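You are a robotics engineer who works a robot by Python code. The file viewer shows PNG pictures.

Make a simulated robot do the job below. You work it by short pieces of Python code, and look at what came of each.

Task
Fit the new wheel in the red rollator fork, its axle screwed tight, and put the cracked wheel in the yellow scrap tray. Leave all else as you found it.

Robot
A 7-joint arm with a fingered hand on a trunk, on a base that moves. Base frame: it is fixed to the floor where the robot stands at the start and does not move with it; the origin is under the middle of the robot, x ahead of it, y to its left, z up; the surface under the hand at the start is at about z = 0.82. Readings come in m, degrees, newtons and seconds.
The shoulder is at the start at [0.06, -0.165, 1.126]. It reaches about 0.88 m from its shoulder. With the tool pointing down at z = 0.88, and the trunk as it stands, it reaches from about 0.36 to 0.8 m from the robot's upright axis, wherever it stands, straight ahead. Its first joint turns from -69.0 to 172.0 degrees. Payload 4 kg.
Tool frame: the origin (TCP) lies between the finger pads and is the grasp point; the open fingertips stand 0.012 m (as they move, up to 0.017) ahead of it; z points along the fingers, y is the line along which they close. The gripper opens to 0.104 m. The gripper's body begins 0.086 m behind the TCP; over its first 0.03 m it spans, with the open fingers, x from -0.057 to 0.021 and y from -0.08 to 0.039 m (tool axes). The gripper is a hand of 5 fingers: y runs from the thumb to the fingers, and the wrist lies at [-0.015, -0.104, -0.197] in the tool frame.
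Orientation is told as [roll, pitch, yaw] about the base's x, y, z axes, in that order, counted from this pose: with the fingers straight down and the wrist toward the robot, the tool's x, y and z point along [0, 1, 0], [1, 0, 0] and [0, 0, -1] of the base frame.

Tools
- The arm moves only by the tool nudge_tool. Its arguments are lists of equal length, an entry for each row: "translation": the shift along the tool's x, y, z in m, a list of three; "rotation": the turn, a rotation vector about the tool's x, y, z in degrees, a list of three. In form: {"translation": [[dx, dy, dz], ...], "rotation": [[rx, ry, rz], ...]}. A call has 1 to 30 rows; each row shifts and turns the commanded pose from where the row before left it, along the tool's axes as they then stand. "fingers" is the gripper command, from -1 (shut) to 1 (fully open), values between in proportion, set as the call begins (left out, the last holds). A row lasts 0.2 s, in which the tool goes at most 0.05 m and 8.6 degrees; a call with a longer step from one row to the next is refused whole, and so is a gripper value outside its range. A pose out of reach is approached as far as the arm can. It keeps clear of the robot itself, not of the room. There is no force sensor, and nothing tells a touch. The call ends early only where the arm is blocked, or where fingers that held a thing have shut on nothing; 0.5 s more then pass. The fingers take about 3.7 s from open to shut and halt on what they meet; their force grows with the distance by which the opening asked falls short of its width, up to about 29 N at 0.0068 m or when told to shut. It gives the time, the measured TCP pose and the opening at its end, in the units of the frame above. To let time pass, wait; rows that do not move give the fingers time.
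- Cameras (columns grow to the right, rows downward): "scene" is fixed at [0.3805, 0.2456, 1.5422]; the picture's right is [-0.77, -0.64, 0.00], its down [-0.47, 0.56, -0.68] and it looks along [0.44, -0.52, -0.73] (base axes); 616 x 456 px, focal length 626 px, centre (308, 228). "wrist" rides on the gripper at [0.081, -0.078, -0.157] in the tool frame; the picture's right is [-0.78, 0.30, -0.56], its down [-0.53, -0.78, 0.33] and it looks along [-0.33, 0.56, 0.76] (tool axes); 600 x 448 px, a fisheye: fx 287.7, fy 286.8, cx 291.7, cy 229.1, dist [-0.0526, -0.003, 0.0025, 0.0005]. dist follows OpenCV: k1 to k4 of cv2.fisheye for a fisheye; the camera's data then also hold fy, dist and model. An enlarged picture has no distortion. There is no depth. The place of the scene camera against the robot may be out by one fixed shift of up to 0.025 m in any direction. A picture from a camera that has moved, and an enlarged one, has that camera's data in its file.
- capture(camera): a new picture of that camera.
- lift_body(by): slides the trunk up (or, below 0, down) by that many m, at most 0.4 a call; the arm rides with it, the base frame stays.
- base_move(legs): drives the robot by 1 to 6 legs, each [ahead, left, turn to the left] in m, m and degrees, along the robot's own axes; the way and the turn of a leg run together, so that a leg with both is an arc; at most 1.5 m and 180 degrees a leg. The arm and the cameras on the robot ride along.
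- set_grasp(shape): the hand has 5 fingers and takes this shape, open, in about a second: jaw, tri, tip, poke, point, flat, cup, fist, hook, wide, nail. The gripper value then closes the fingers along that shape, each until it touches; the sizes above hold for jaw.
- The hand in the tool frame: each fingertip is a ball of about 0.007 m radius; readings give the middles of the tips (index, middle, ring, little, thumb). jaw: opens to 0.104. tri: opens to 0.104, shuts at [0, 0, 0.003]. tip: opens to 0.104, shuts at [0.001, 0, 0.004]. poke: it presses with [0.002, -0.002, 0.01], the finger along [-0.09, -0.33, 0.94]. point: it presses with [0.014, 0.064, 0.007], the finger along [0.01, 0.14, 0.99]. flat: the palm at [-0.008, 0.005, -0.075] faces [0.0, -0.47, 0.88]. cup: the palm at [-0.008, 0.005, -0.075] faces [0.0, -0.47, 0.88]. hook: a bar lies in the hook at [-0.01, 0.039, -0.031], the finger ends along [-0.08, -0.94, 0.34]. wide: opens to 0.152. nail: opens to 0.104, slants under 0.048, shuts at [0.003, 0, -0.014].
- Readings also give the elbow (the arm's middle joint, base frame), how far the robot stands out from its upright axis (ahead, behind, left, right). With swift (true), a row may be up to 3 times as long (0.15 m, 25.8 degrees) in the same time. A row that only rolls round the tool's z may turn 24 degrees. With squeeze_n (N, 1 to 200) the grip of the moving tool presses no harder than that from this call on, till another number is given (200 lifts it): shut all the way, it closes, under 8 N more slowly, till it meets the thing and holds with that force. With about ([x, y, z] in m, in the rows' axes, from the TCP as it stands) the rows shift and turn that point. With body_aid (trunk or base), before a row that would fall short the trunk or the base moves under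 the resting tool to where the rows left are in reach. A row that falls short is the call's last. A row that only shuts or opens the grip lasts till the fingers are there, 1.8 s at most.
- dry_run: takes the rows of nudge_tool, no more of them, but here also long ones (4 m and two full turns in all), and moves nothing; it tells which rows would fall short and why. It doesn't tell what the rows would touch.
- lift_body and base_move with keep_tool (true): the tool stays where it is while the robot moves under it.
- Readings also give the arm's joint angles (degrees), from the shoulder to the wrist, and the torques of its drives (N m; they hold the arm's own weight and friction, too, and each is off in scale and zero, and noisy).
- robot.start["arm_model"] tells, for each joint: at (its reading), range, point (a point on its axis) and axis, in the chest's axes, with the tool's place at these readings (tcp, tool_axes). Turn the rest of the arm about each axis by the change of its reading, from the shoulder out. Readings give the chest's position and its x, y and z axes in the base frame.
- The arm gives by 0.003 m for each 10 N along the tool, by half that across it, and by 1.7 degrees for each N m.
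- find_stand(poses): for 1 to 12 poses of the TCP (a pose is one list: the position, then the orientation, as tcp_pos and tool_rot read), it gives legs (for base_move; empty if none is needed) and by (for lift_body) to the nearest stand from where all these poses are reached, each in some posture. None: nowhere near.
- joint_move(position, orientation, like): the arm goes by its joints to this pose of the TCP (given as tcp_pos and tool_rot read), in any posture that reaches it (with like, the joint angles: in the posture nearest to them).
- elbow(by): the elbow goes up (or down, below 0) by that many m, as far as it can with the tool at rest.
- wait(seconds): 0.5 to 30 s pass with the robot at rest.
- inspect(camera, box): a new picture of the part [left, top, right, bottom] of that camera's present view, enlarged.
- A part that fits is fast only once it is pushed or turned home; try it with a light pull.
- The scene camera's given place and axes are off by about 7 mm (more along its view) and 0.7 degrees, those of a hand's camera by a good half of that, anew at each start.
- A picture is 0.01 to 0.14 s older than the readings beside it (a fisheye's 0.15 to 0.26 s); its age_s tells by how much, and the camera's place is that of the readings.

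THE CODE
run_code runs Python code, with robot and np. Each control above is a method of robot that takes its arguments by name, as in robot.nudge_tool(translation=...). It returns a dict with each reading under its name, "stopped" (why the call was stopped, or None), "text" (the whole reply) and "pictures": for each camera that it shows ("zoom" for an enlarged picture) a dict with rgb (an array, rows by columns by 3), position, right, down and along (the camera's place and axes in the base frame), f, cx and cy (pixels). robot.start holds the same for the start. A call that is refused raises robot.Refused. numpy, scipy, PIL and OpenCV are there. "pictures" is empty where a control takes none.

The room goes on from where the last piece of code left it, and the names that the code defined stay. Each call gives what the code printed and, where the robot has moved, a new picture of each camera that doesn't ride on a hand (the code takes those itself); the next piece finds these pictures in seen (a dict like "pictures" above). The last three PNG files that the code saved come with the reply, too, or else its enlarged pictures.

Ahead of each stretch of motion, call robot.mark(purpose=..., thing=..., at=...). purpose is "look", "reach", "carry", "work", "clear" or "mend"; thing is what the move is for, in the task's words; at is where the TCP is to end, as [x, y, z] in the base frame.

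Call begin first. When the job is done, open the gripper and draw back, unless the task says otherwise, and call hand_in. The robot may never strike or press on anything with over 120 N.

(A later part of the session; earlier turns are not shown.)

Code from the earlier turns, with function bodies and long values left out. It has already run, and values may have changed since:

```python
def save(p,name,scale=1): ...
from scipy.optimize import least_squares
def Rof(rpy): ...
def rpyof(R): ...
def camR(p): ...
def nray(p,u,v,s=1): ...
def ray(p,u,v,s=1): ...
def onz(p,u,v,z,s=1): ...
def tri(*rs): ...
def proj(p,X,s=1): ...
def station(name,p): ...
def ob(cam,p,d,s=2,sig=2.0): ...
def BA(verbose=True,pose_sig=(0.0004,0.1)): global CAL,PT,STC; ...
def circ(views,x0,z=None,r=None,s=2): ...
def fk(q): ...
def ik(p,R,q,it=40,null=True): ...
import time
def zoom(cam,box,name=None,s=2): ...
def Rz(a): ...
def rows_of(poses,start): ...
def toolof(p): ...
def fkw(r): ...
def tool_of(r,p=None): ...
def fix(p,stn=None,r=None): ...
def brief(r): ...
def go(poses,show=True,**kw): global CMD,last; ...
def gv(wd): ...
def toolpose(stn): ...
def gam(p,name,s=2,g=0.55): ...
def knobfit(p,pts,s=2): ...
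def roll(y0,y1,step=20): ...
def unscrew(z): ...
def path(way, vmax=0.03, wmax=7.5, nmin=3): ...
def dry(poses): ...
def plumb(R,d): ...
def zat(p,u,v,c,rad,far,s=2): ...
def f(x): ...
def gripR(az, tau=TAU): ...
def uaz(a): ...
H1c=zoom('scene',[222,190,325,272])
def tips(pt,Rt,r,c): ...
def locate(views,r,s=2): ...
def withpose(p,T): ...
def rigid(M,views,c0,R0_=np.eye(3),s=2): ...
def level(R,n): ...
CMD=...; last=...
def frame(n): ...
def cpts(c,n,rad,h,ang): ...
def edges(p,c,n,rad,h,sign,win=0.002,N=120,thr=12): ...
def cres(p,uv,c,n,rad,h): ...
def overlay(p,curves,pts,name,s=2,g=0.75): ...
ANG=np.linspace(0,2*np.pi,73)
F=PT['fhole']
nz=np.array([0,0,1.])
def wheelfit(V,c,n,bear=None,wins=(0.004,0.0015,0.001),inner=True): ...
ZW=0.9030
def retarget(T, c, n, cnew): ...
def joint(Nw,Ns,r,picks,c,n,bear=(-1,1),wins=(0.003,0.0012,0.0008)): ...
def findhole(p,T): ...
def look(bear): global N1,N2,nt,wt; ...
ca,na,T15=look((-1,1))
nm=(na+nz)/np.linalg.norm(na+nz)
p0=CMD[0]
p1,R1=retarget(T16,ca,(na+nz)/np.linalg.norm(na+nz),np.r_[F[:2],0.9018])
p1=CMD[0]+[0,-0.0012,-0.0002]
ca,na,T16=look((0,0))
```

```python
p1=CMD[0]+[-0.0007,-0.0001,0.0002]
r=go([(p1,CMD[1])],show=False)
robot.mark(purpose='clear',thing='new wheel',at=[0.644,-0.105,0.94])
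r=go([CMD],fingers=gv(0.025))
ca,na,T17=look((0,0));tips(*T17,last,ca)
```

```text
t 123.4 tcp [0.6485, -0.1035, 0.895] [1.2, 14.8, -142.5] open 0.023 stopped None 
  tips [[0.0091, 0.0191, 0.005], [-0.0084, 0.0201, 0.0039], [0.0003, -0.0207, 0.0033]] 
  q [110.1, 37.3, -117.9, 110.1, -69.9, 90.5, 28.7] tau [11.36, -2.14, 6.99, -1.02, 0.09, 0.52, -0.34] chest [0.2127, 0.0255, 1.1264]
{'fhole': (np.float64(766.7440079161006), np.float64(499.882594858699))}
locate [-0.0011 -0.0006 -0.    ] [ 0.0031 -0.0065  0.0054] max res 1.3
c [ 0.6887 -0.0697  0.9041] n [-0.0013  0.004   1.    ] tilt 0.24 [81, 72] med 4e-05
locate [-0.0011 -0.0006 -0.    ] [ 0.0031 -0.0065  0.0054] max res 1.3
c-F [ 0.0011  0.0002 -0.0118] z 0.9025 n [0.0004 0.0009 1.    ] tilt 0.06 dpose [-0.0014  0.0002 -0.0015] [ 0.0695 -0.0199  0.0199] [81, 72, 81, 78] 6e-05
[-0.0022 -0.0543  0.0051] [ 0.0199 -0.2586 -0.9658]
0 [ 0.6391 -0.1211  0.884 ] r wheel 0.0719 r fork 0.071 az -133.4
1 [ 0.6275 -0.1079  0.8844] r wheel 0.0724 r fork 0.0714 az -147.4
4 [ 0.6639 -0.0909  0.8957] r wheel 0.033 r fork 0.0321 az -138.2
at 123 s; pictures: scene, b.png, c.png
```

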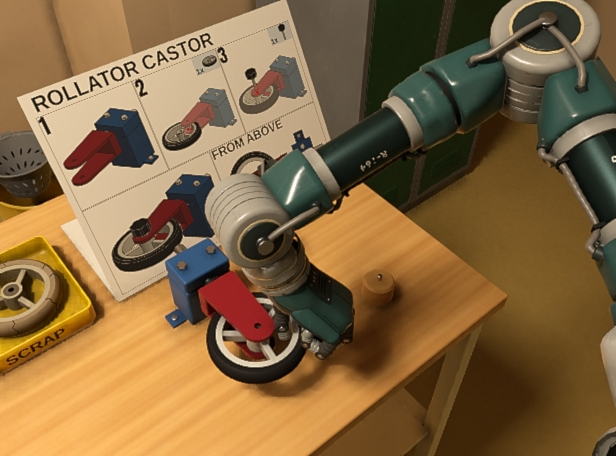

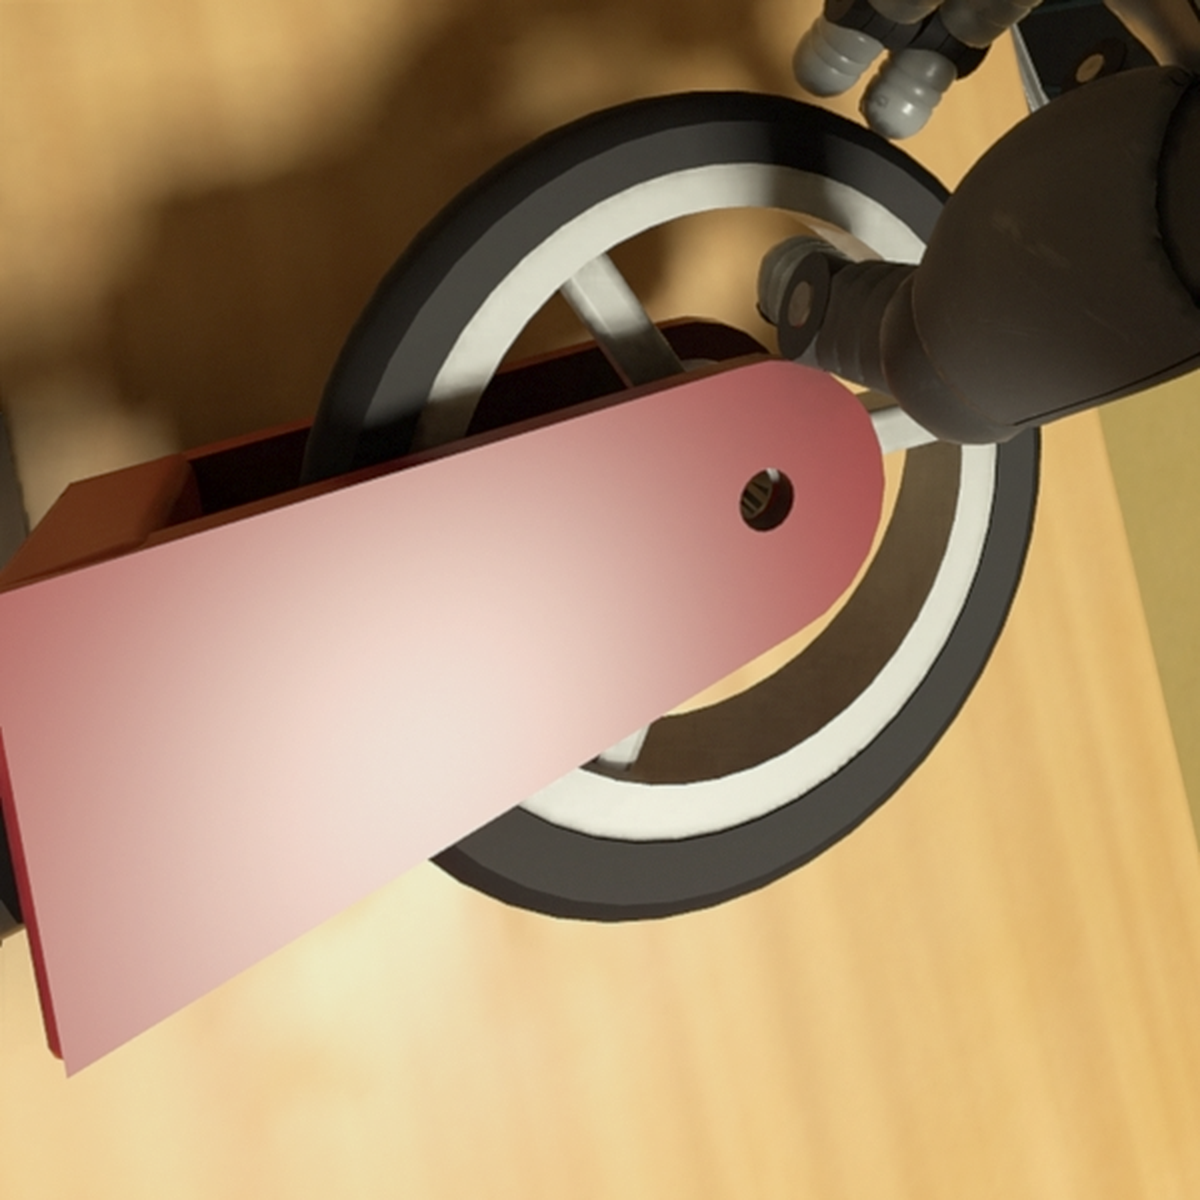

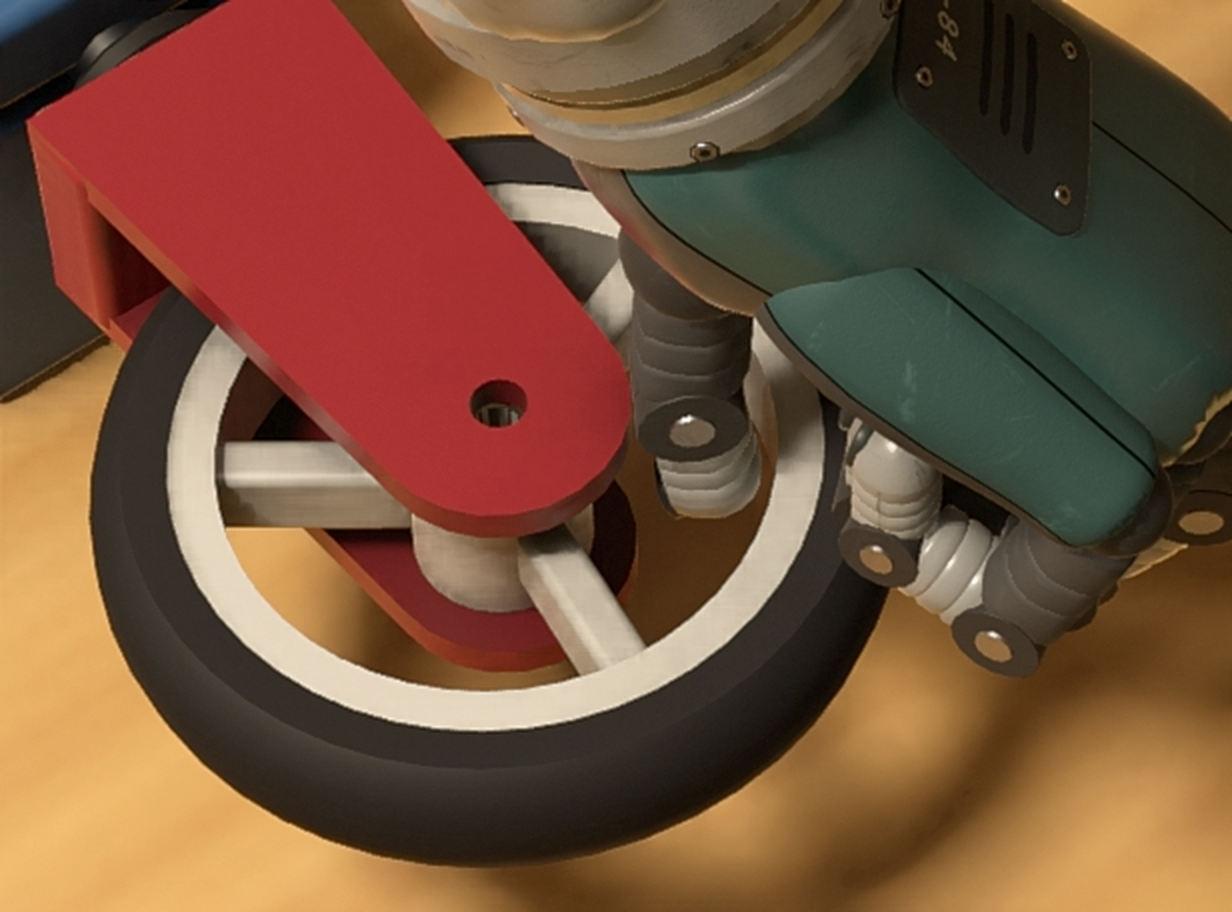

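```python
def kn(j,sgn,b=0):
    a=np.radians(j*360/7+sgn*7.2);return np.array([0.017*np.cos(a),0.017*np.sin(a),-0.0148*b])
KM={(j,s_,b):kn(j,s_,b) for j in range(-3,4) for s_ in (-1,1) for b in (0,1)};KM['thr']=np.array([0,0,-0.0556])
ck,Rk=rigid(KM,[(fix(H1c),{(2,-1,0):(598,509),(2,1,0):(629,509),(2,-1,1):(600,588),(2,1,1):(630,590),(1,1,0):(523,479),(1,1,1):(526,556),(3,-1,0):(712,487),(3,-1,1):(714,565),(0,-1,0):(502,384),(-1,1,0):(572,329),(-2,-1,0):(700,337),(-3,-1,0):(752,390)})],[0.8026,-0.2215,0.889],Rz(25))
print(onz(fix(H1c),626,414,0.889,2),np.degrees(np.arctan2(Rk[1,0],Rk[0,0])))
p0,Rc=CMD
robot.mark(purpose='clear',thing='new wheel',at=(p0+[0,0,0.045]).tolist())
r=go([(p0+0.0004*uaz(218)+[0,0,dz],Rc) for dz in (0.003,0.009,0.018,0.03,0.042)],show=False)
robot.mark(purpose='reach',thing='axle',at=[0.8026,-0.2215,0.884])
pk=np.array([0.8026,-0.2215,0.912])
poses=path([(p0+[0.03,-0.03,0.065],gripR(-105,12)),(pk+[-0.012,0.008,0.03],Rof([0,0,12])),(pk,Rof([0,0,24.5]))],wmax=8.2)
if dry(poses+[(pk-[0,0,0.03],Rof([0,0,24.5]))]):
    r=go(poses,fingers=gv(0.048));time.sleep(0.3);r18=last
    H1=zoom('scene',[222,190,325,272]);gam(H1,'a.png',2,0.6)
    H2=zoom('wrist',[200,225,330,355]);gam(H2,'b.png',2,0.6)
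    N3=zoom('scene',[195,275,325,390]);gam(N3,'c.png',2,0.8)
    n3=fix(N3);e=edges(n3,ca,nz,0.0497,0,-1,0.003)
    so=least_squares(lambda x:cres(n3,e,np.r_[x,0.9025],nz,0.0497,0),ca[:2],x_scale=1e-3,loss='cauchy',f_scale=2e-4);print('wheel off',so.x-F[:2])
```

```text
centre [ 0.798  -0.2176  0.8922] normal [0.0238 0.0191 0.9995] tilt 1.75 res px 15.5
[ 0.7998 -0.2199  0.889 ] 24.937108642755412
every row is in reach
t 129.9 tcp [0.8046, -0.2225, 0.9124] [0.1, 0.1, 24.6] open 0.0443 stopped None 
  tips [[0.0091, 0.0313, 0.0052], [-0.008, 0.0308, 0.0043], [-0.0007, -0.0307, 0.0032]] 
  q [109.8, 62.3, -118.9, 97.6, -89.7, 41.3, -168.3] tau [11.06, -3.84, 9.39, -0.76, -0.28, -0.57, -0.3] chest [0.2127, 0.0245, 1.1277]
wheel off [0.0011 0.0001]
at 130 s; pictures: scene, a.png, b.png, c.png
```

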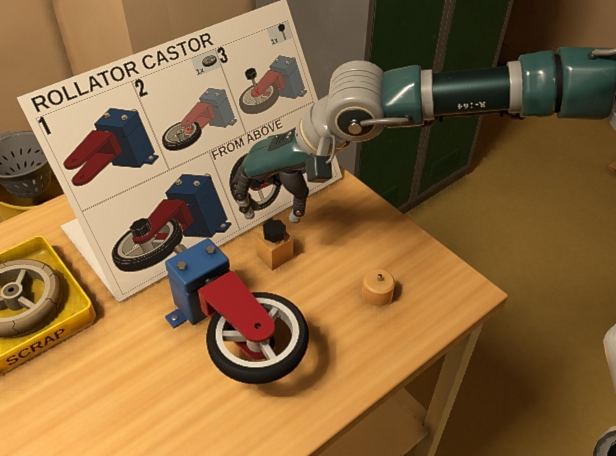

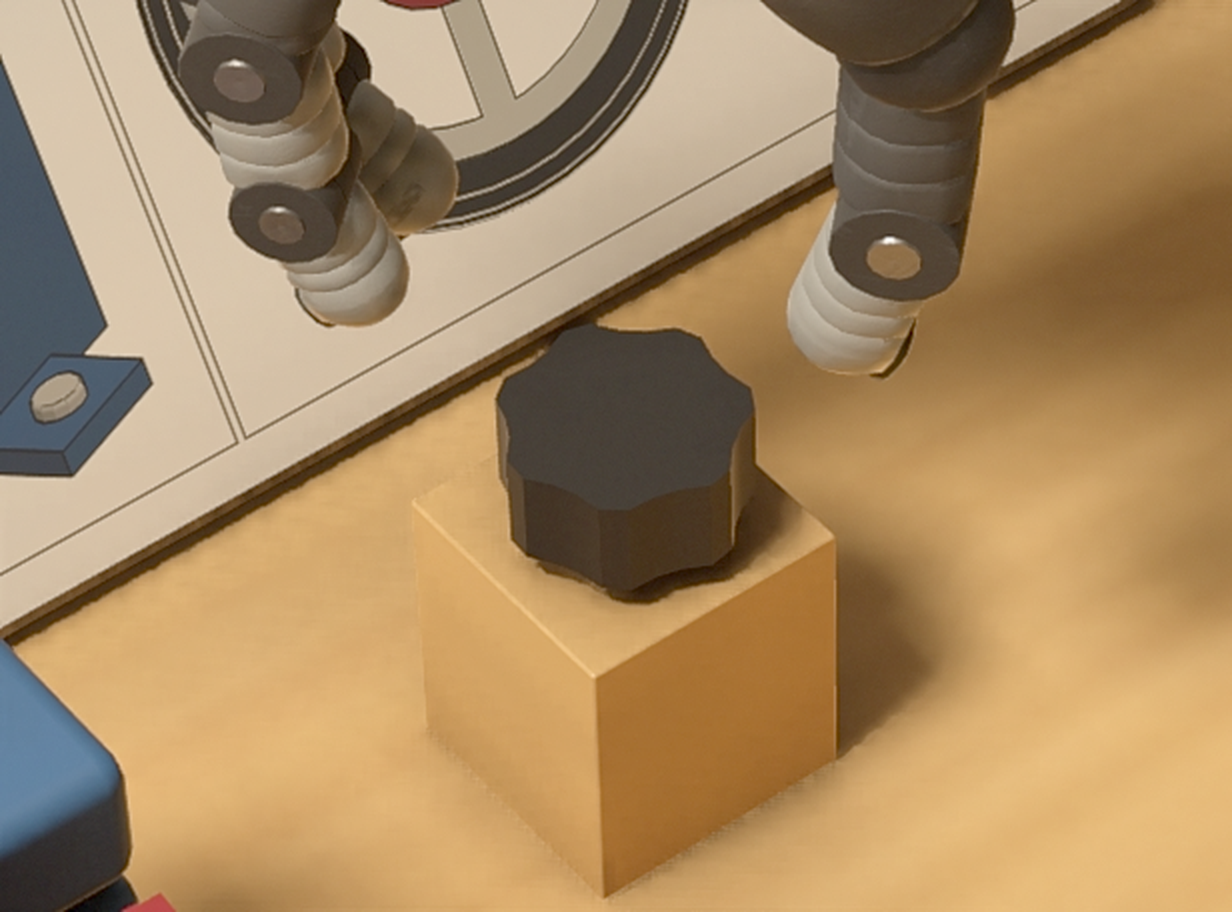

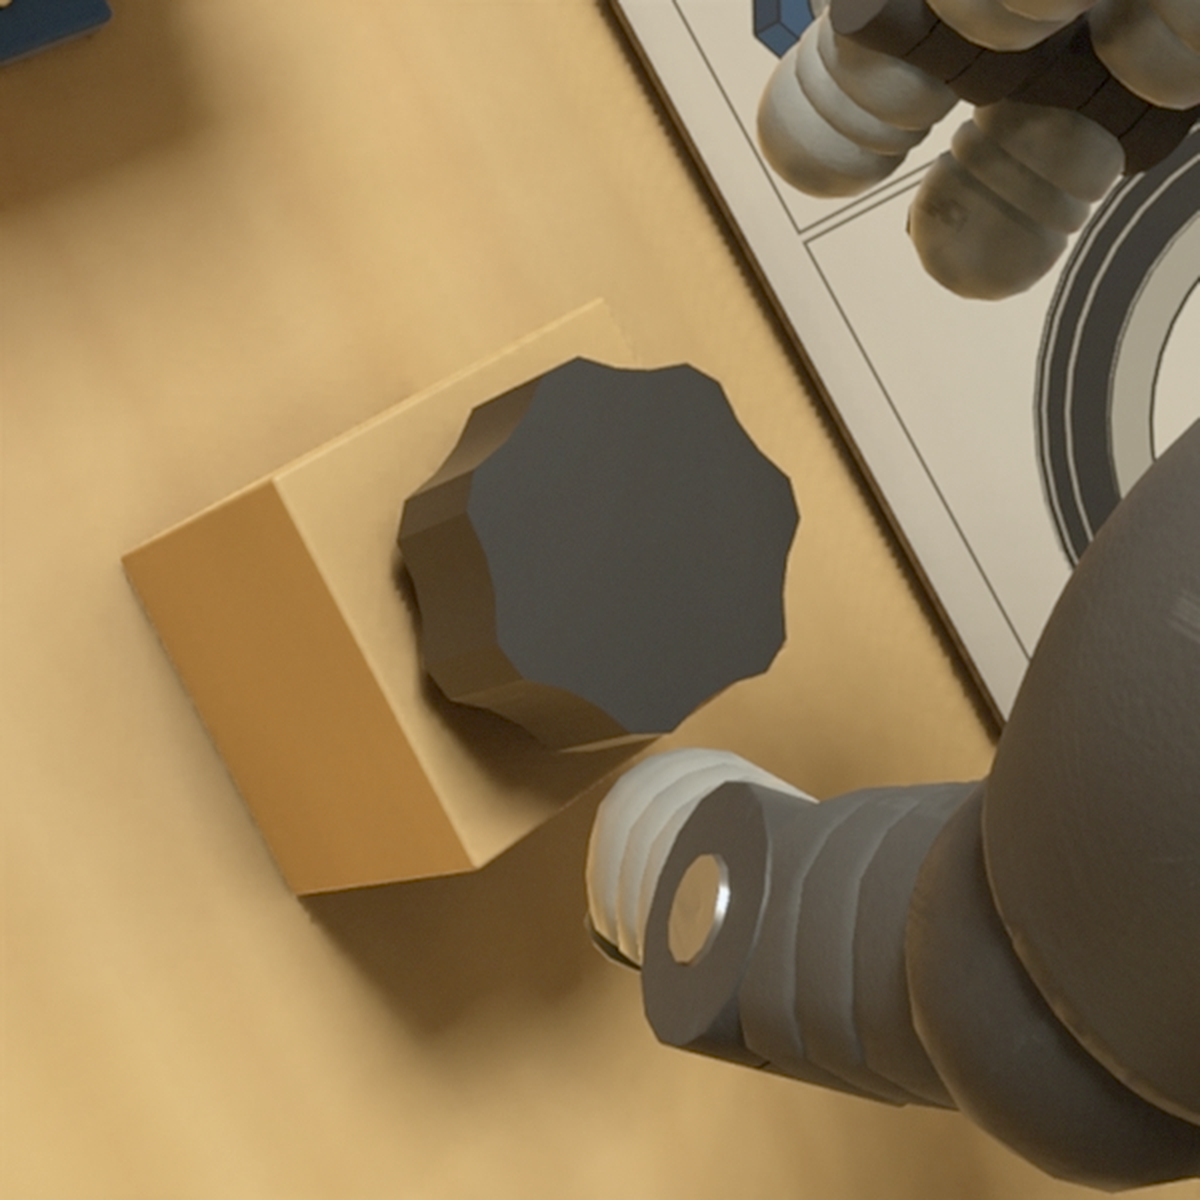

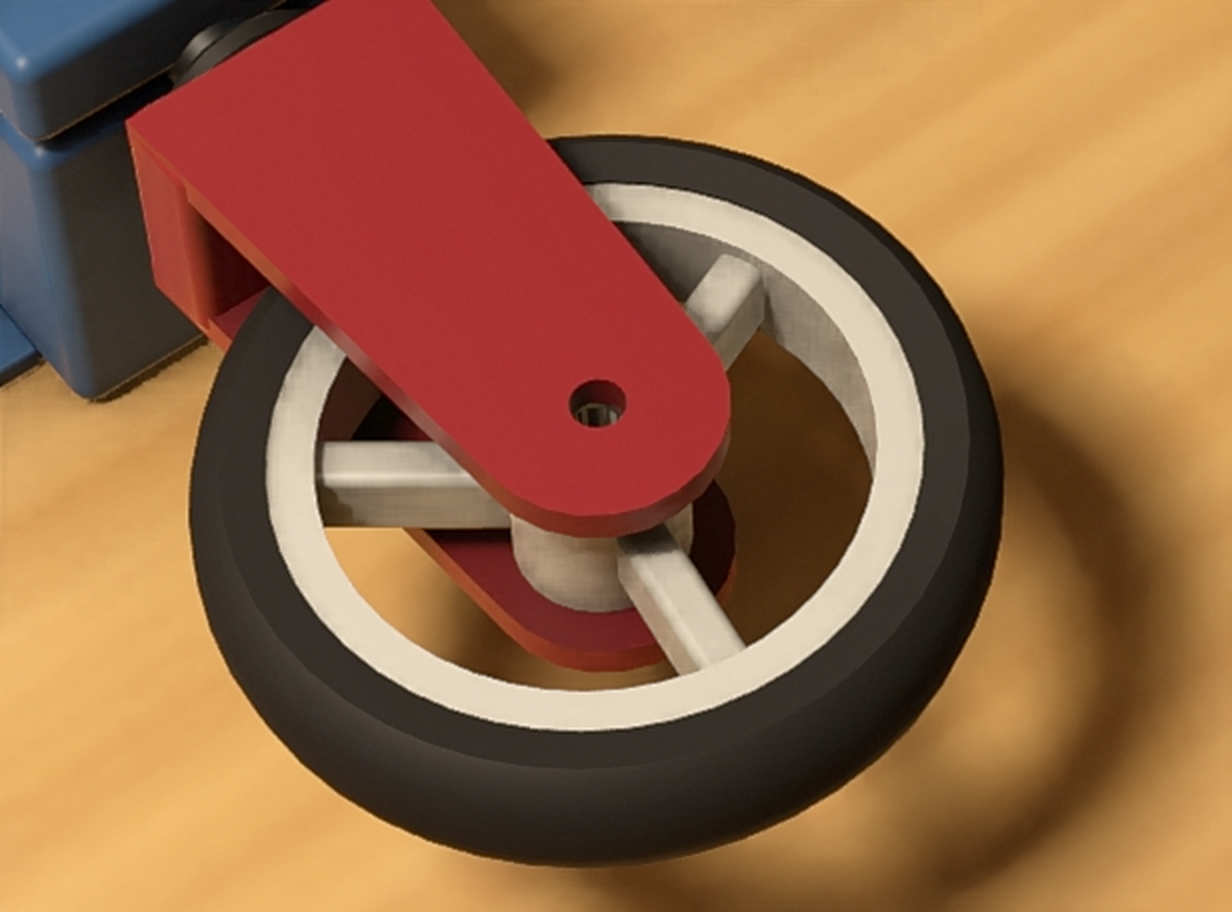

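```python
T18=locate([(H2,dict(bk1=(601,297),bk2=(273,479),bk3=(477,869),bk2b=(122,557),shBM=(802,238)))],r18)
ck,Rk=rigid(KM,[(fix(H1),{(2,-1,0):(598,509),(2,1,0):(629,509),(2,-1,1):(600,588),(2,1,1):(630,590),(1,1,0):(523,479),(3,-1,0):(712,487),(-1,1,0):(572,329),(-2,-1,0):(700,337)}),
  (withpose(H2,T18),{(2,-1,0):(473,472),(2,1,0):(468,513),(2,-1,1):(405,499),(2,1,1):(398,541),(3,-1,0):(497,647),(3,1,0):(525,680),(1,-1,0):(579,356),(0,1,0):(686,364),(0,-1,0):(719,382),(-1,1,0):(790,478),(-1,-1,0):(800,517),(-2,1,0):(787,637),(-2,-1,0):(769,671),(-3,1,0):(671,733)})],[0.8026,-0.2215,0.889],Rz(25))
ya=np.degrees(np.arctan2(Rk[1,0],Rk[0,0]));kt=T18[1].T@(ck-T18[0]);print(ya,kt,T18[0]-CMD[0])
d=T18[1]@(kt-np.array([-0.001,-0.001,-0.0045]));print(d)
if np.linalg.norm(d[:2])<0.006 and -0.034<d[2]<-0.024:
    p0,Rc=CMD;pc=p0+d
    robot.mark(purpose='reach',thing='axle',at=pc.tolist())
    r=go([(pc+[0,0,dz],Rc) for dz in (0.022,0.012,0.004,0)])
    r=go([CMD],fingers=-1,squeeze_n=16)
    if 0.02<r['opening']<0.033:
        robot.mark(purpose='carry',thing='axle',at=[0.6874,-0.069,0.934])
        r=go([(pc+[0,0,dz],Rc) for dz in (0.004,0.012,0.022,0.033,0.044,0.056,0.066)]);time.sleep(0.3)
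    H1=zoom('scene',[222,170,325,252]);gam(H1,'a.png',2,0.6)
    H2=zoom('wrist',[232,248,322,312]);gam(H2,'b.png',2,0.6);r19=last
```

```text
locate [ 0.     -0.0004  0.0011] [-0.0034 -0.104  -0.1012] max res 1.3
centre [ 0.8019 -0.2219  0.8859] normal [-0.0131 -0.003   0.9999] tilt 0.77 res px 10.2
25.549554978138058 [ 0.002  -0.0021  0.0276] [ 0.002  -0.0014  0.0015]
[-0.0022  0.0023 -0.0321]
t 131.2 tcp [0.803, -0.2203, 0.8811] [0.1, 0.1, 24.5] open 0.0443 stopped None 
  tips [[0.0091, 0.0313, 0.0052], [-0.008, 0.0308, 0.0043], [-0.0007, -0.0307, 0.0032]] 
  q [106.3, 61.8, -119.8, 97.7, -93.2, 37.6, -165.9] tau [10.62, -3.94, 9.42, -0.82, -0.16, -0.58, -0.32] chest [0.2126, 0.0245, 1.1277]
t 132.7 tcp [0.8028, -0.2199, 0.8812] [0.1, 0.1, 24.5] open 0.0233 stopped None 
  tips [[0.0092, 0.017, 0.0037], [-0.0091, 0.0188, 0.0039], [0.0001, -0.0218, 0.0026]] 
  q [106.3, 61.8, -119.8, 97.7, -93.3, 37.6, -165.8] tau [10.91, -3.14, 9.65, -0.76, -0.21, -0.57, -0.33] chest [0.2126, 0.0245, 1.1277]
t 134.6 tcp [0.8018, -0.2189, 0.9464] [0.1, 0.1, 24.5] open 0.0232 stopped None 
  tips [[0.0092, 0.017, 0.0037], [-0.0091, 0.0188, 0.0039], [0.0001, -0.0218, 0.0026]] 
  q [113.2, 62.5, -117.3, 98.5, -87.9, 45.8, -168.1] tau [10.76, -5.62, 10.09, -1.44, -0.14, -0.53, -0.33] chest [0.2126, 0.0245, 1.1275]
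at 135 s; pictures: scene, a.png, b.png
```

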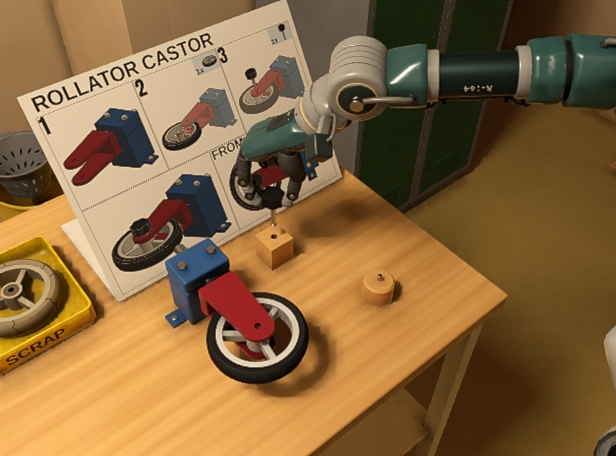

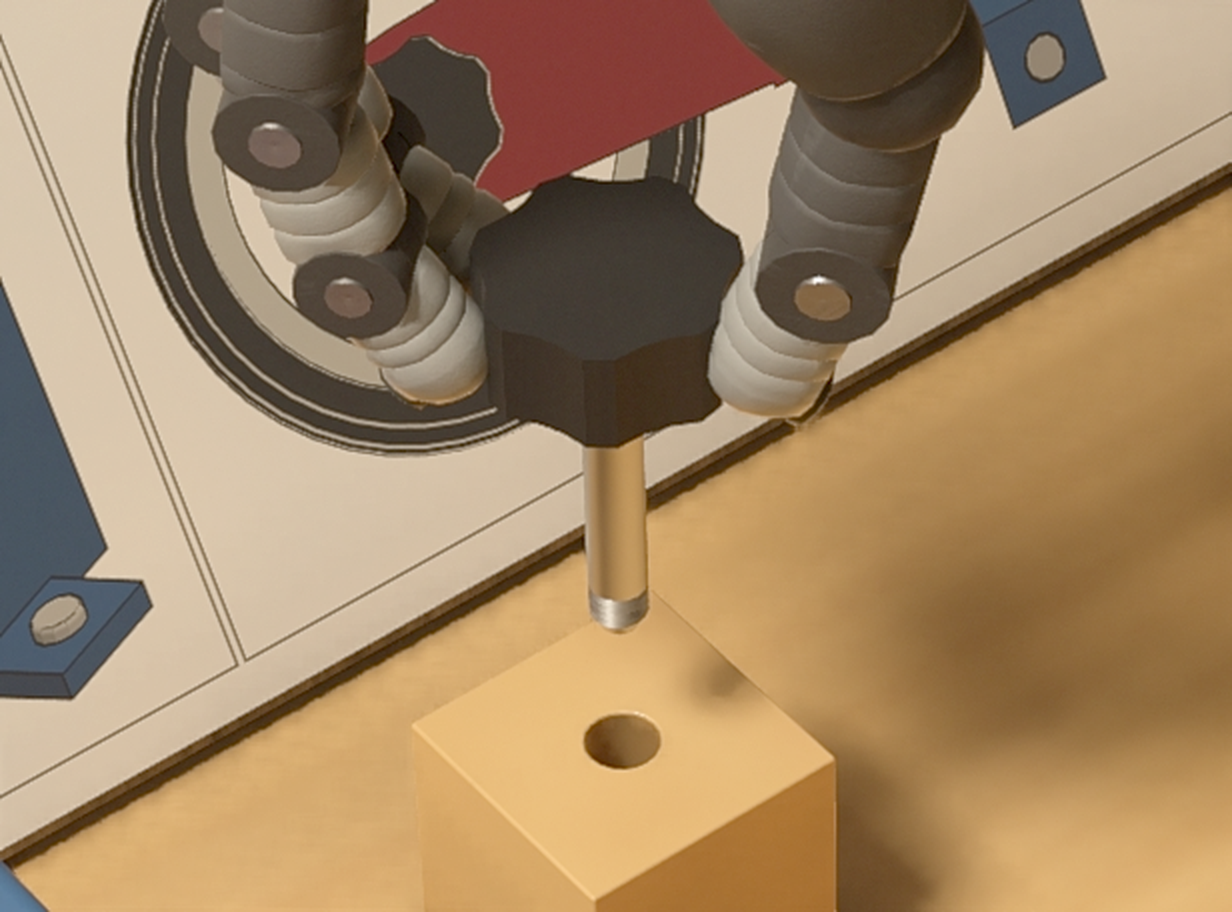

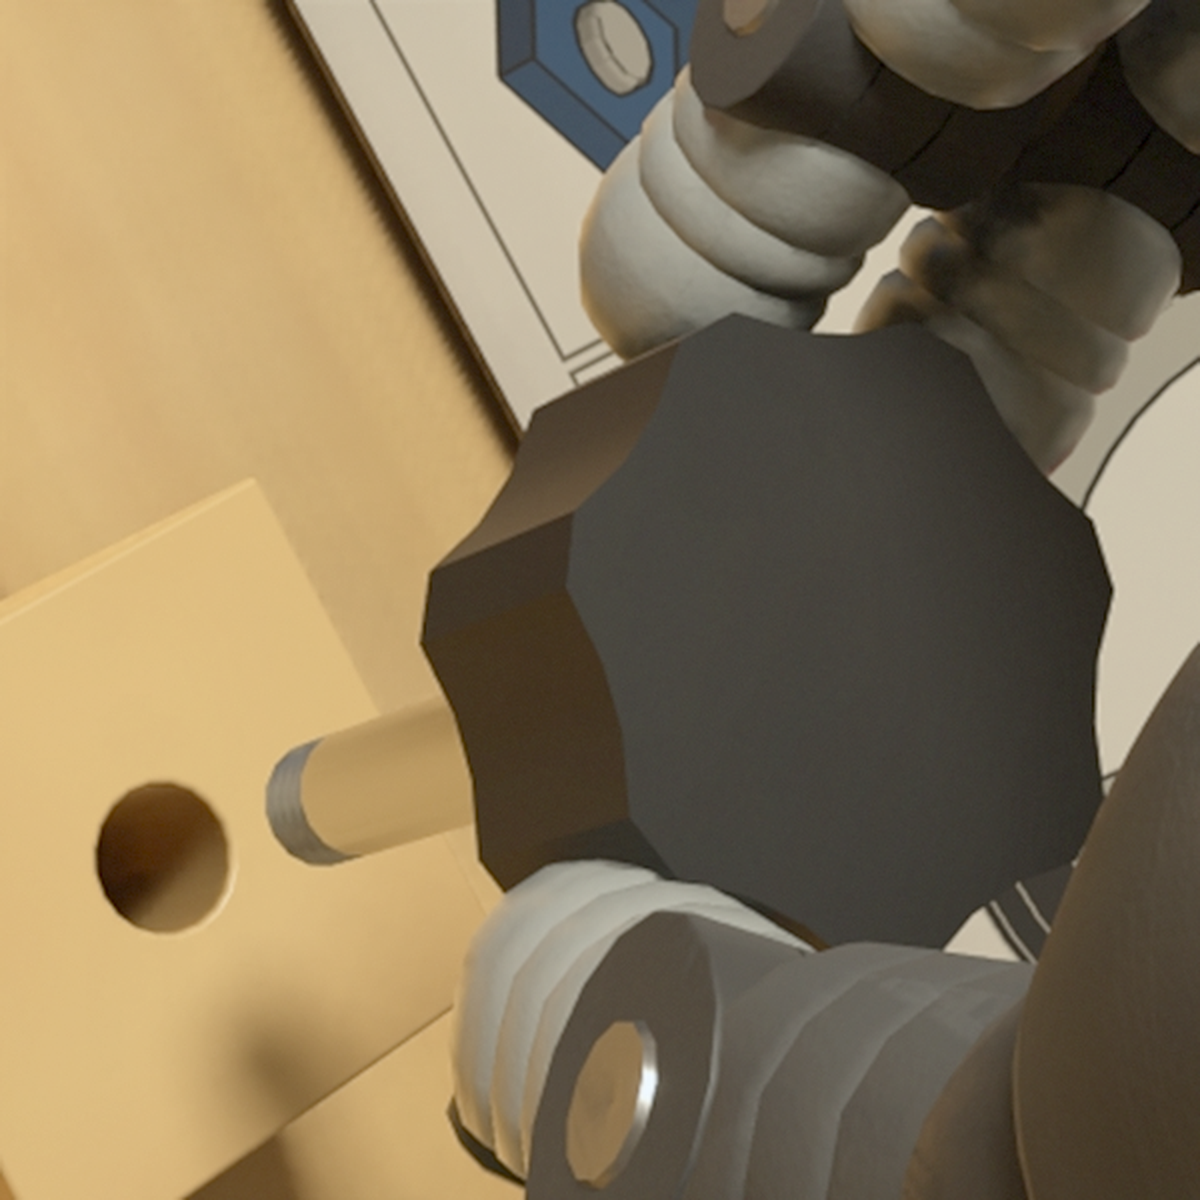

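```python
T19=locate([(H2,dict(bk1=(251,478),bkhole=(164,858.5),shBM=(567,367)))],r19)
WP={(2,-1,0):(574,514),(2,1,0):(567,589),(2,-1,1):(430,572),(2,1,1):(420,642),(3,-1,0):(628,818),(3,-1,1):(480,859),(1,-1,0):(734,313),(1,1,0):(678,342),(1,1,1):(534,410),(0,1,0):(917,323),(0,-1,0):(968,355),(-1,1,0):(1092,519),(-1,-1,0):(1114,590),(-2,1,0):(1103,797),'thr':(361,791)}
ck,Rk=rigid(KM,[(fix(H1),{(2,-1,0):(583,360),(2,1,0):(615,360),(2,-1,1):(586,445),(2,1,1):(617,446),(1,1,0):(502,331),(-1,1,0):(541,183),(-2,-1,0):(686,184),'thr':(618,582)}),(withpose(H2,T19),WP)],[0.8026,-0.2215,0.952],Rz(25))
ax_top=T19[1].T@(ck-T19[0]);ax_d=-T19[1].T@Rk[:,2];ax_tip=ax_top+0.064*ax_d;print(ax_top,ax_d,ax_tip)
print(T19[1].T@(tri(ray(fix(H1),618.5,582.5,2),ray(withpose(H2,T19),361.5,791.5,2))[0]-T19[0]))
dR=T19[1]@CMD[1].T;OFF=T19[0]-CMD[0];print(OFF)
Rf=plumb(Rof([0,0,38]),ax_d);pf=F+[0.0003,0,0.006]-Rf@ax_tip
poses=path([([0.785,-0.205,0.992],Rof([0,0,27])),([0.705,-0.095,0.998],Rof([0,0,36])),(pf-OFF,dR.T@Rf)],vmax=0.025)
if dry(poses+[(pf-OFF-[0,0,0.05],Rf)]):
    robot.mark(purpose='carry',thing='axle',at=[0.6874,-0.069,0.934])
    r=go(poses);time.sleep(0.3);r20=last
    H1=zoom('scene',[207,265,310,341]);gam(H1,'a.png',2,0.6)
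    H2=zoom('wrist',[232,248,322,312]);gam(H2,'b.png',2,0.6)
    H3=zoom('wrist',[170,195,370,395]);gam(H3,'c.png',2,0.7)
```

```text
locate [0.0004 0.0006 0.0005] [ 0.0108 -0.0698 -0.0114] max res 0.8
centre [ 0.8017 -0.221   0.9524] normal [-0.0057  0.0008  1.    ] tilt 0.33 res px 7.2
[-0.0023 -0.0016 -0.0055] [-0.004   0.0056  1.    ] [-0.0025 -0.0012  0.0585]
[-0.0028 -0.0011  0.0506]
[0.0018 0.0009 0.0009]
every row is in reach
t 137.2 tcp [0.6858, -0.0694, 0.9794] [0.1, 0.6, 38.0] open 0.0232 stopped None 
  tips [[0.0092, 0.017, 0.0037], [-0.0091, 0.0188, 0.0039], [0.0001, -0.0218, 0.0026]] 
  q [120.3, 57.4, -115.5, 123.9, -95.1, 49.5, -147.9] tau [9.66, -3.73, 8.65, -1.68, -0.3, -0.46, -0.33] chest [0.2122, 0.0263, 1.1261]
at 137 s; pictures: scene, a.png, b.png, c.png
```

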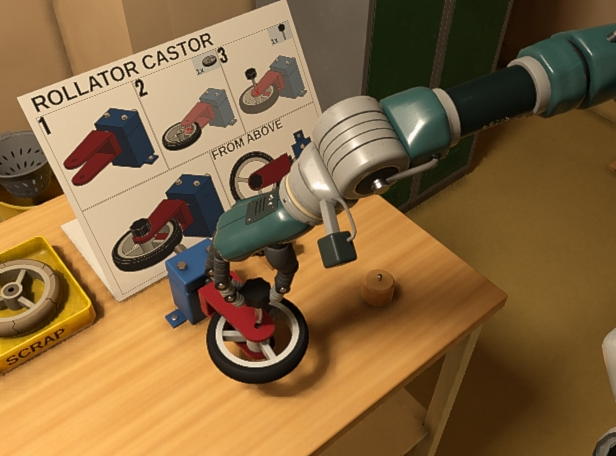

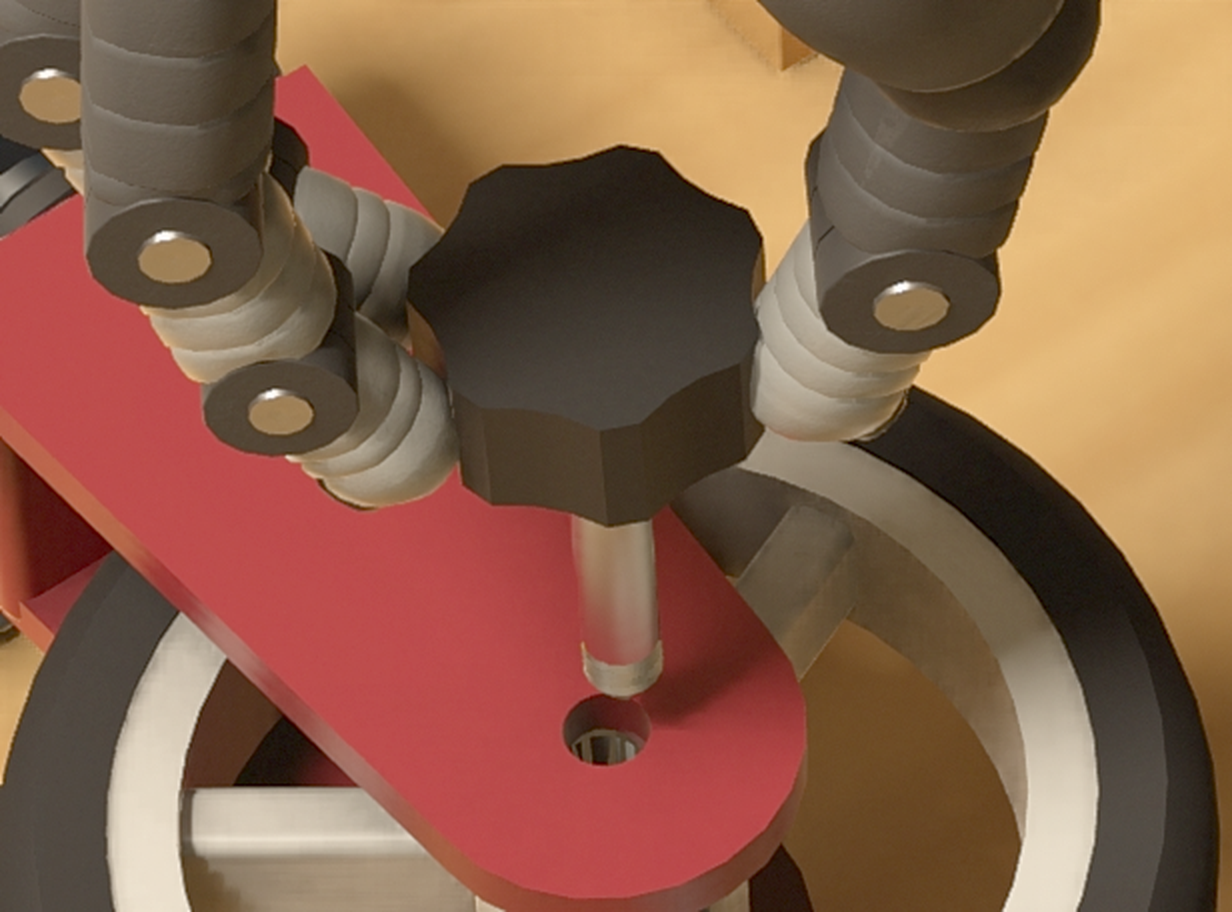

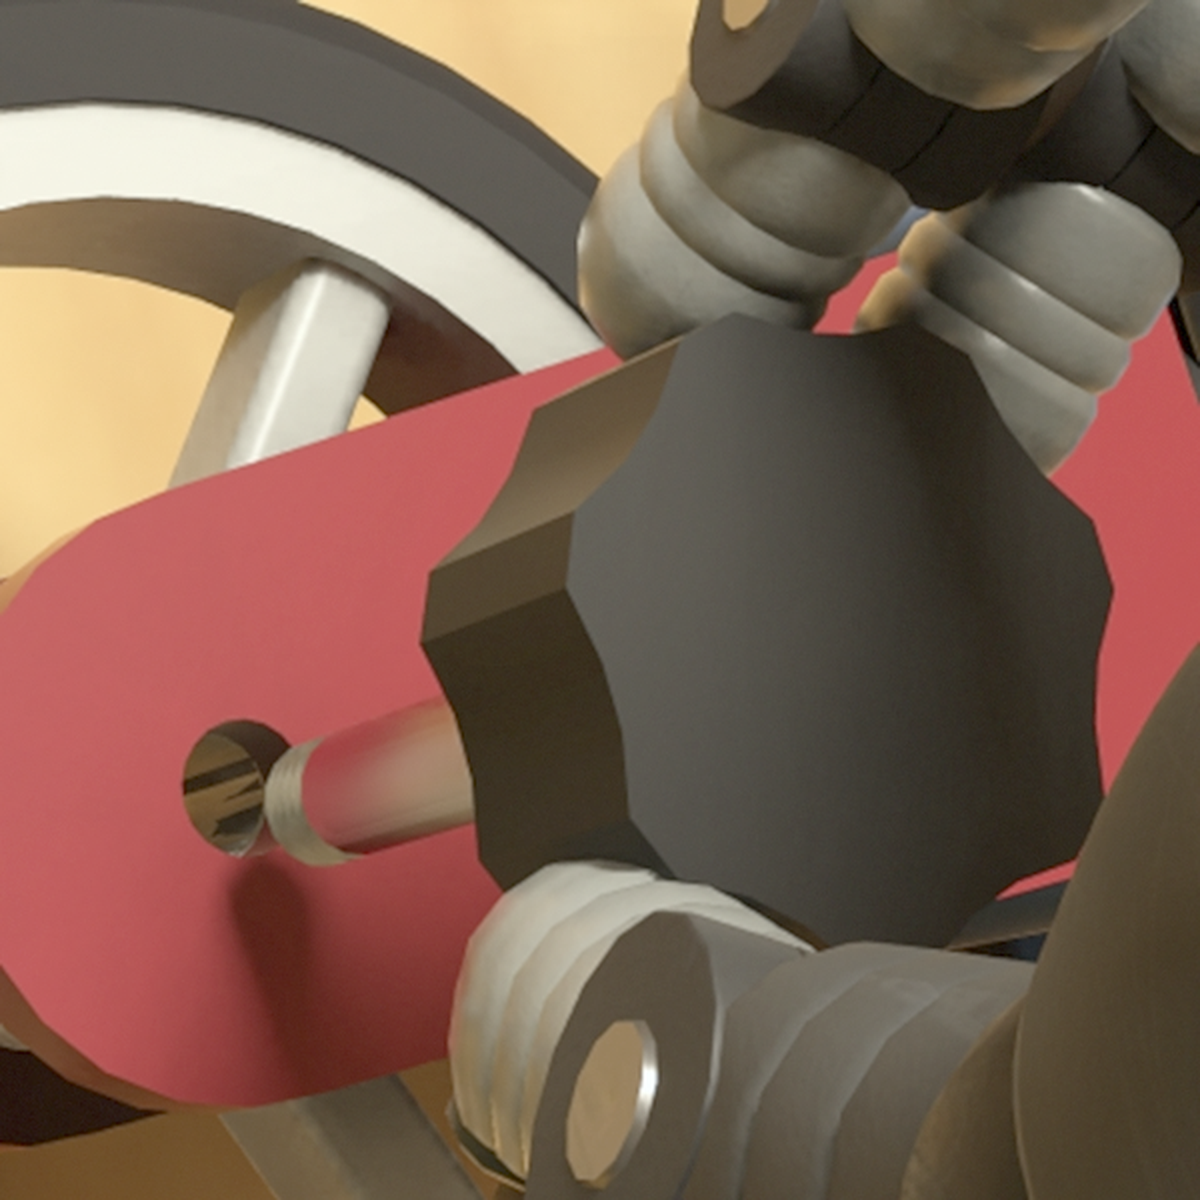

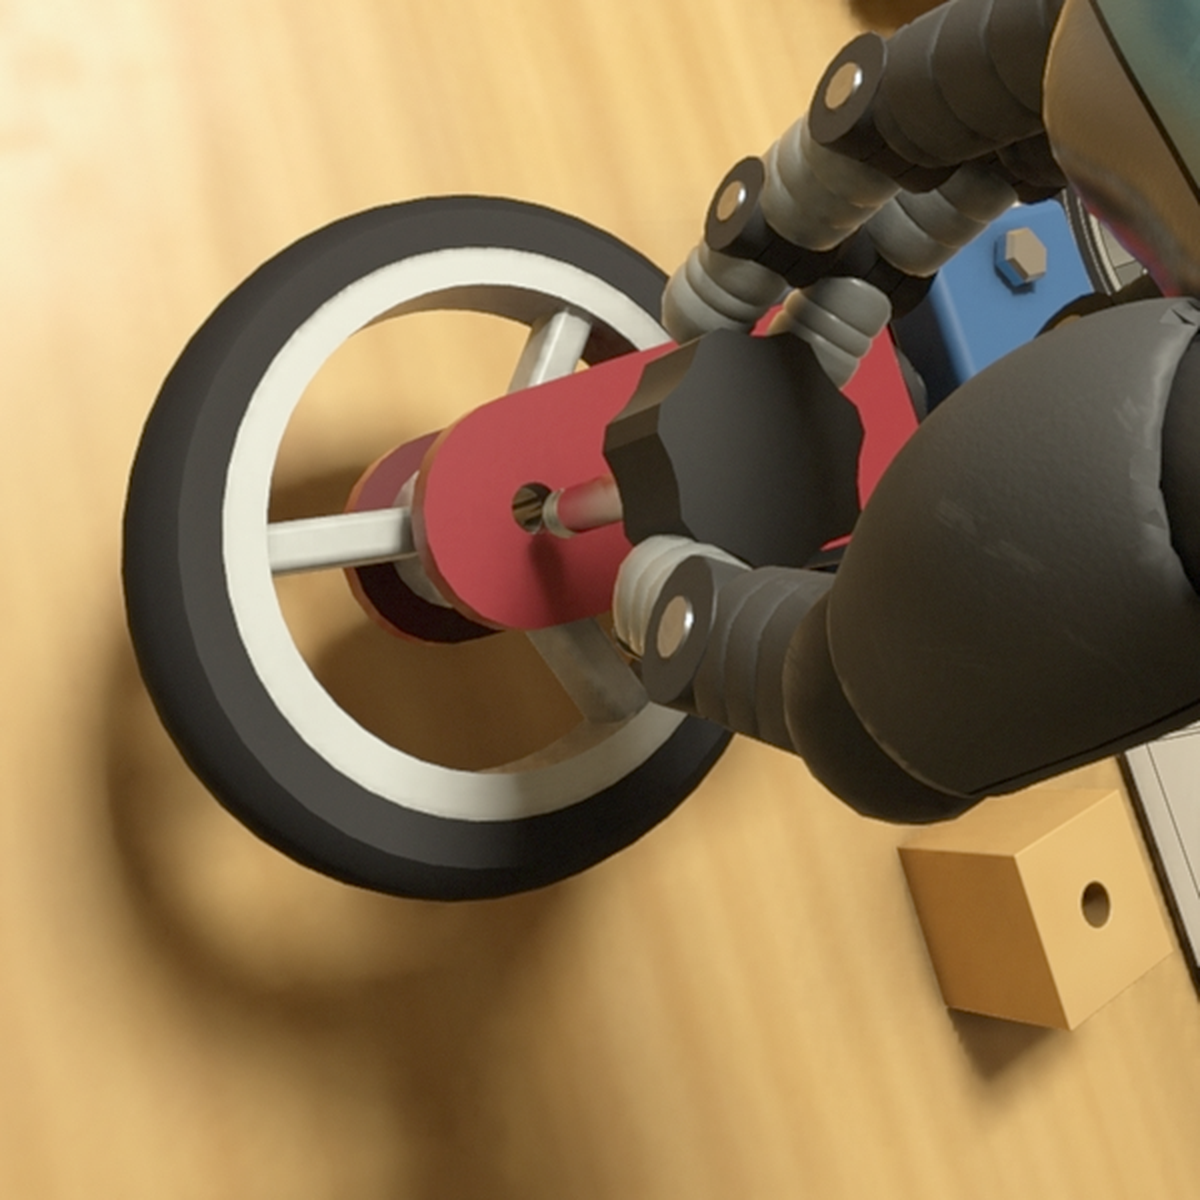

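```python
T20=locate([(H2,dict(fhole=(241.5,787.5))),(H3,dict(boltL=(1026,253),bkhole=(1096,904),bk2=(1014,856),bk3=(1070,1030),bk2b=(898,847)))],r20)
ck,Rk=rigid(KM,[(fix(H1),{(2,-1,0):(600,429),(2,1,0):(641,424),(2,-1,1):(608,526),(2,1,1):(648,519),(1,1,0):(483,409),(1,1,1):(492,505),(-1,1,0):(469,185),(-1,-1,0):(500,167),(-2,1,0):(622,146),(-2,-1,0):(659,153),(0,-1,0):(412,270),'thr':(621,633)}),(withpose(H2,T20),WP)],F+[0,0,0.07],Rz(38))
print('fit tip',ck-0.064*Rk[:,2]-F,'top',ck-F)
print('hand tip',T20[0]+T20[1]@ax_tip-F,T20[1]@ax_d)
print('tri thr',tri(ray(fix(H1),621.5,633.5,2),ray(withpose(H2,T20),361.5,791.5,2))[0]-F)
print(T20[0]-CMD[0])
overlay(fix(H1),[cpts(ck,Rk[:,2],r_,h,ANG[::3]) for r_,h in [(0.0039,-0.0556),(0.0039,-0.061),(0.002,-0.064)]],[],'a.png',2,0.6)
```

```text
locate [0.0009 0.0009 0.0008] [ 0.0771 -0.013  -0.0038] max res 1.0
centre [ 0.6877 -0.0713  0.9843] normal [0.0036 0.0042 1.    ] tilt 0.31 res px 11.6
fit tip [ 0.     -0.0025  0.0059] top [ 0.0003 -0.0022  0.0699]
hand tip [-0.0007 -0.0024  0.0074] [-0.002  -0.0036 -1.    ]
tri thr [-0.     -0.0026  0.0141]
[ 0.001  -0.0013  0.0023]
at 137 s; pictures: a.png
```

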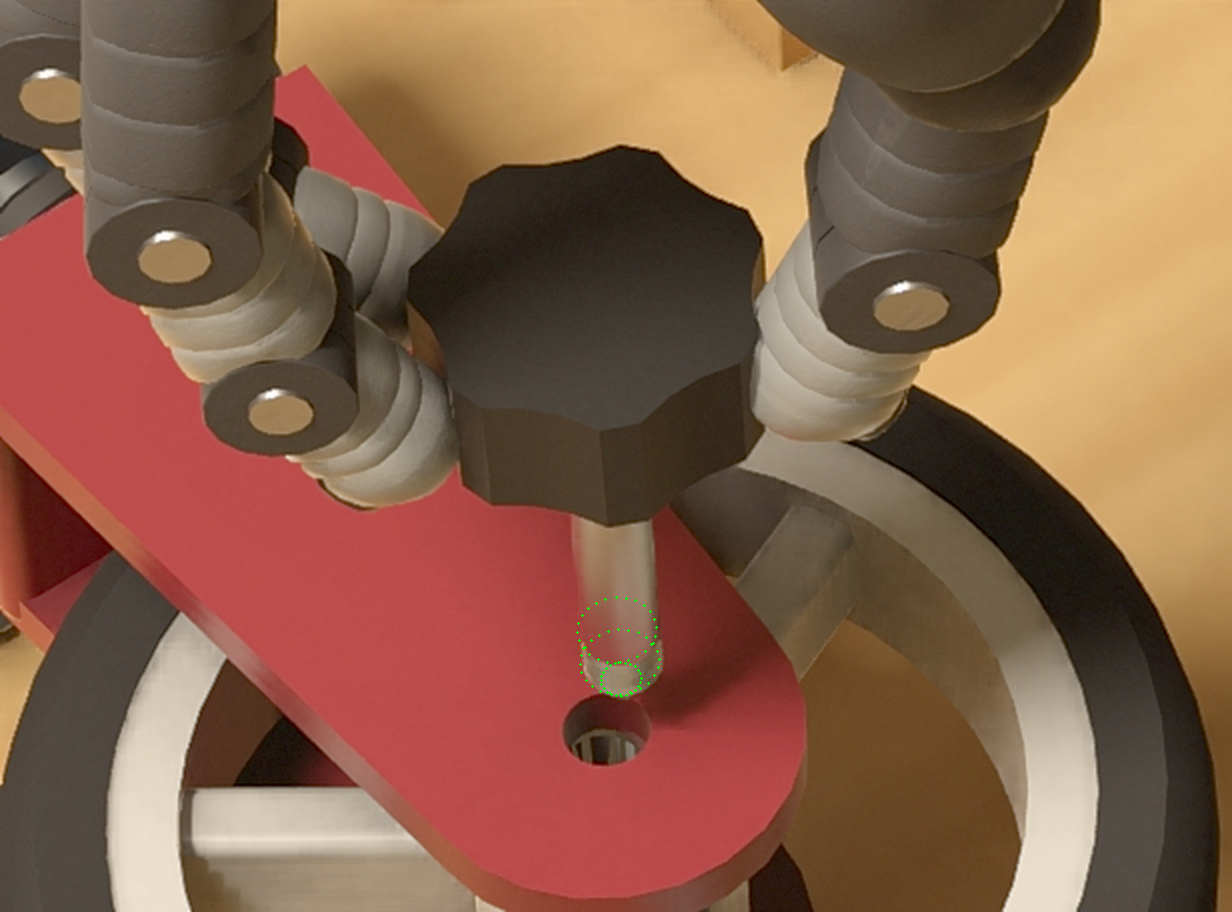

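```python
robot.mark(purpose='carry',thing='axle',at=[0.6874,-0.067,0.934])
p0,Rc=CMD;pc=p0+[0.0006,0.0024,0]
r=go([(pc-[0,0,dz],Rc) for dz in (0.001,0.003,0.0055,0.008,0.0095)]);time.sleep(0.3);r21=last
H1=zoom('scene',[207,265,310,341]);gam(H1,'a.png',2,0.6)
H2=zoom('wrist',[232,248,322,312]);gam(H2,'b.png',2,0.6)
```

```text
t 138.8 tcp [0.6868, -0.0652, 0.9684] [0.1, 0.6, 38.0] open 0.0232 stopped None 
  tips [[0.0092, 0.017, 0.0037], [-0.0091, 0.0188, 0.0039], [0.0001, -0.0218, 0.0026]] 
  q [118.9, 56.9, -115.9, 124.0, -97.3, 48.5, -146.5] tau [9.15, -4.57, 8.44, -1.4, -0.47, -0.53, -0.27] chest [0.2122, 0.0262, 1.1261]
at 139 s; pictures: scene, a.png, b.png
```

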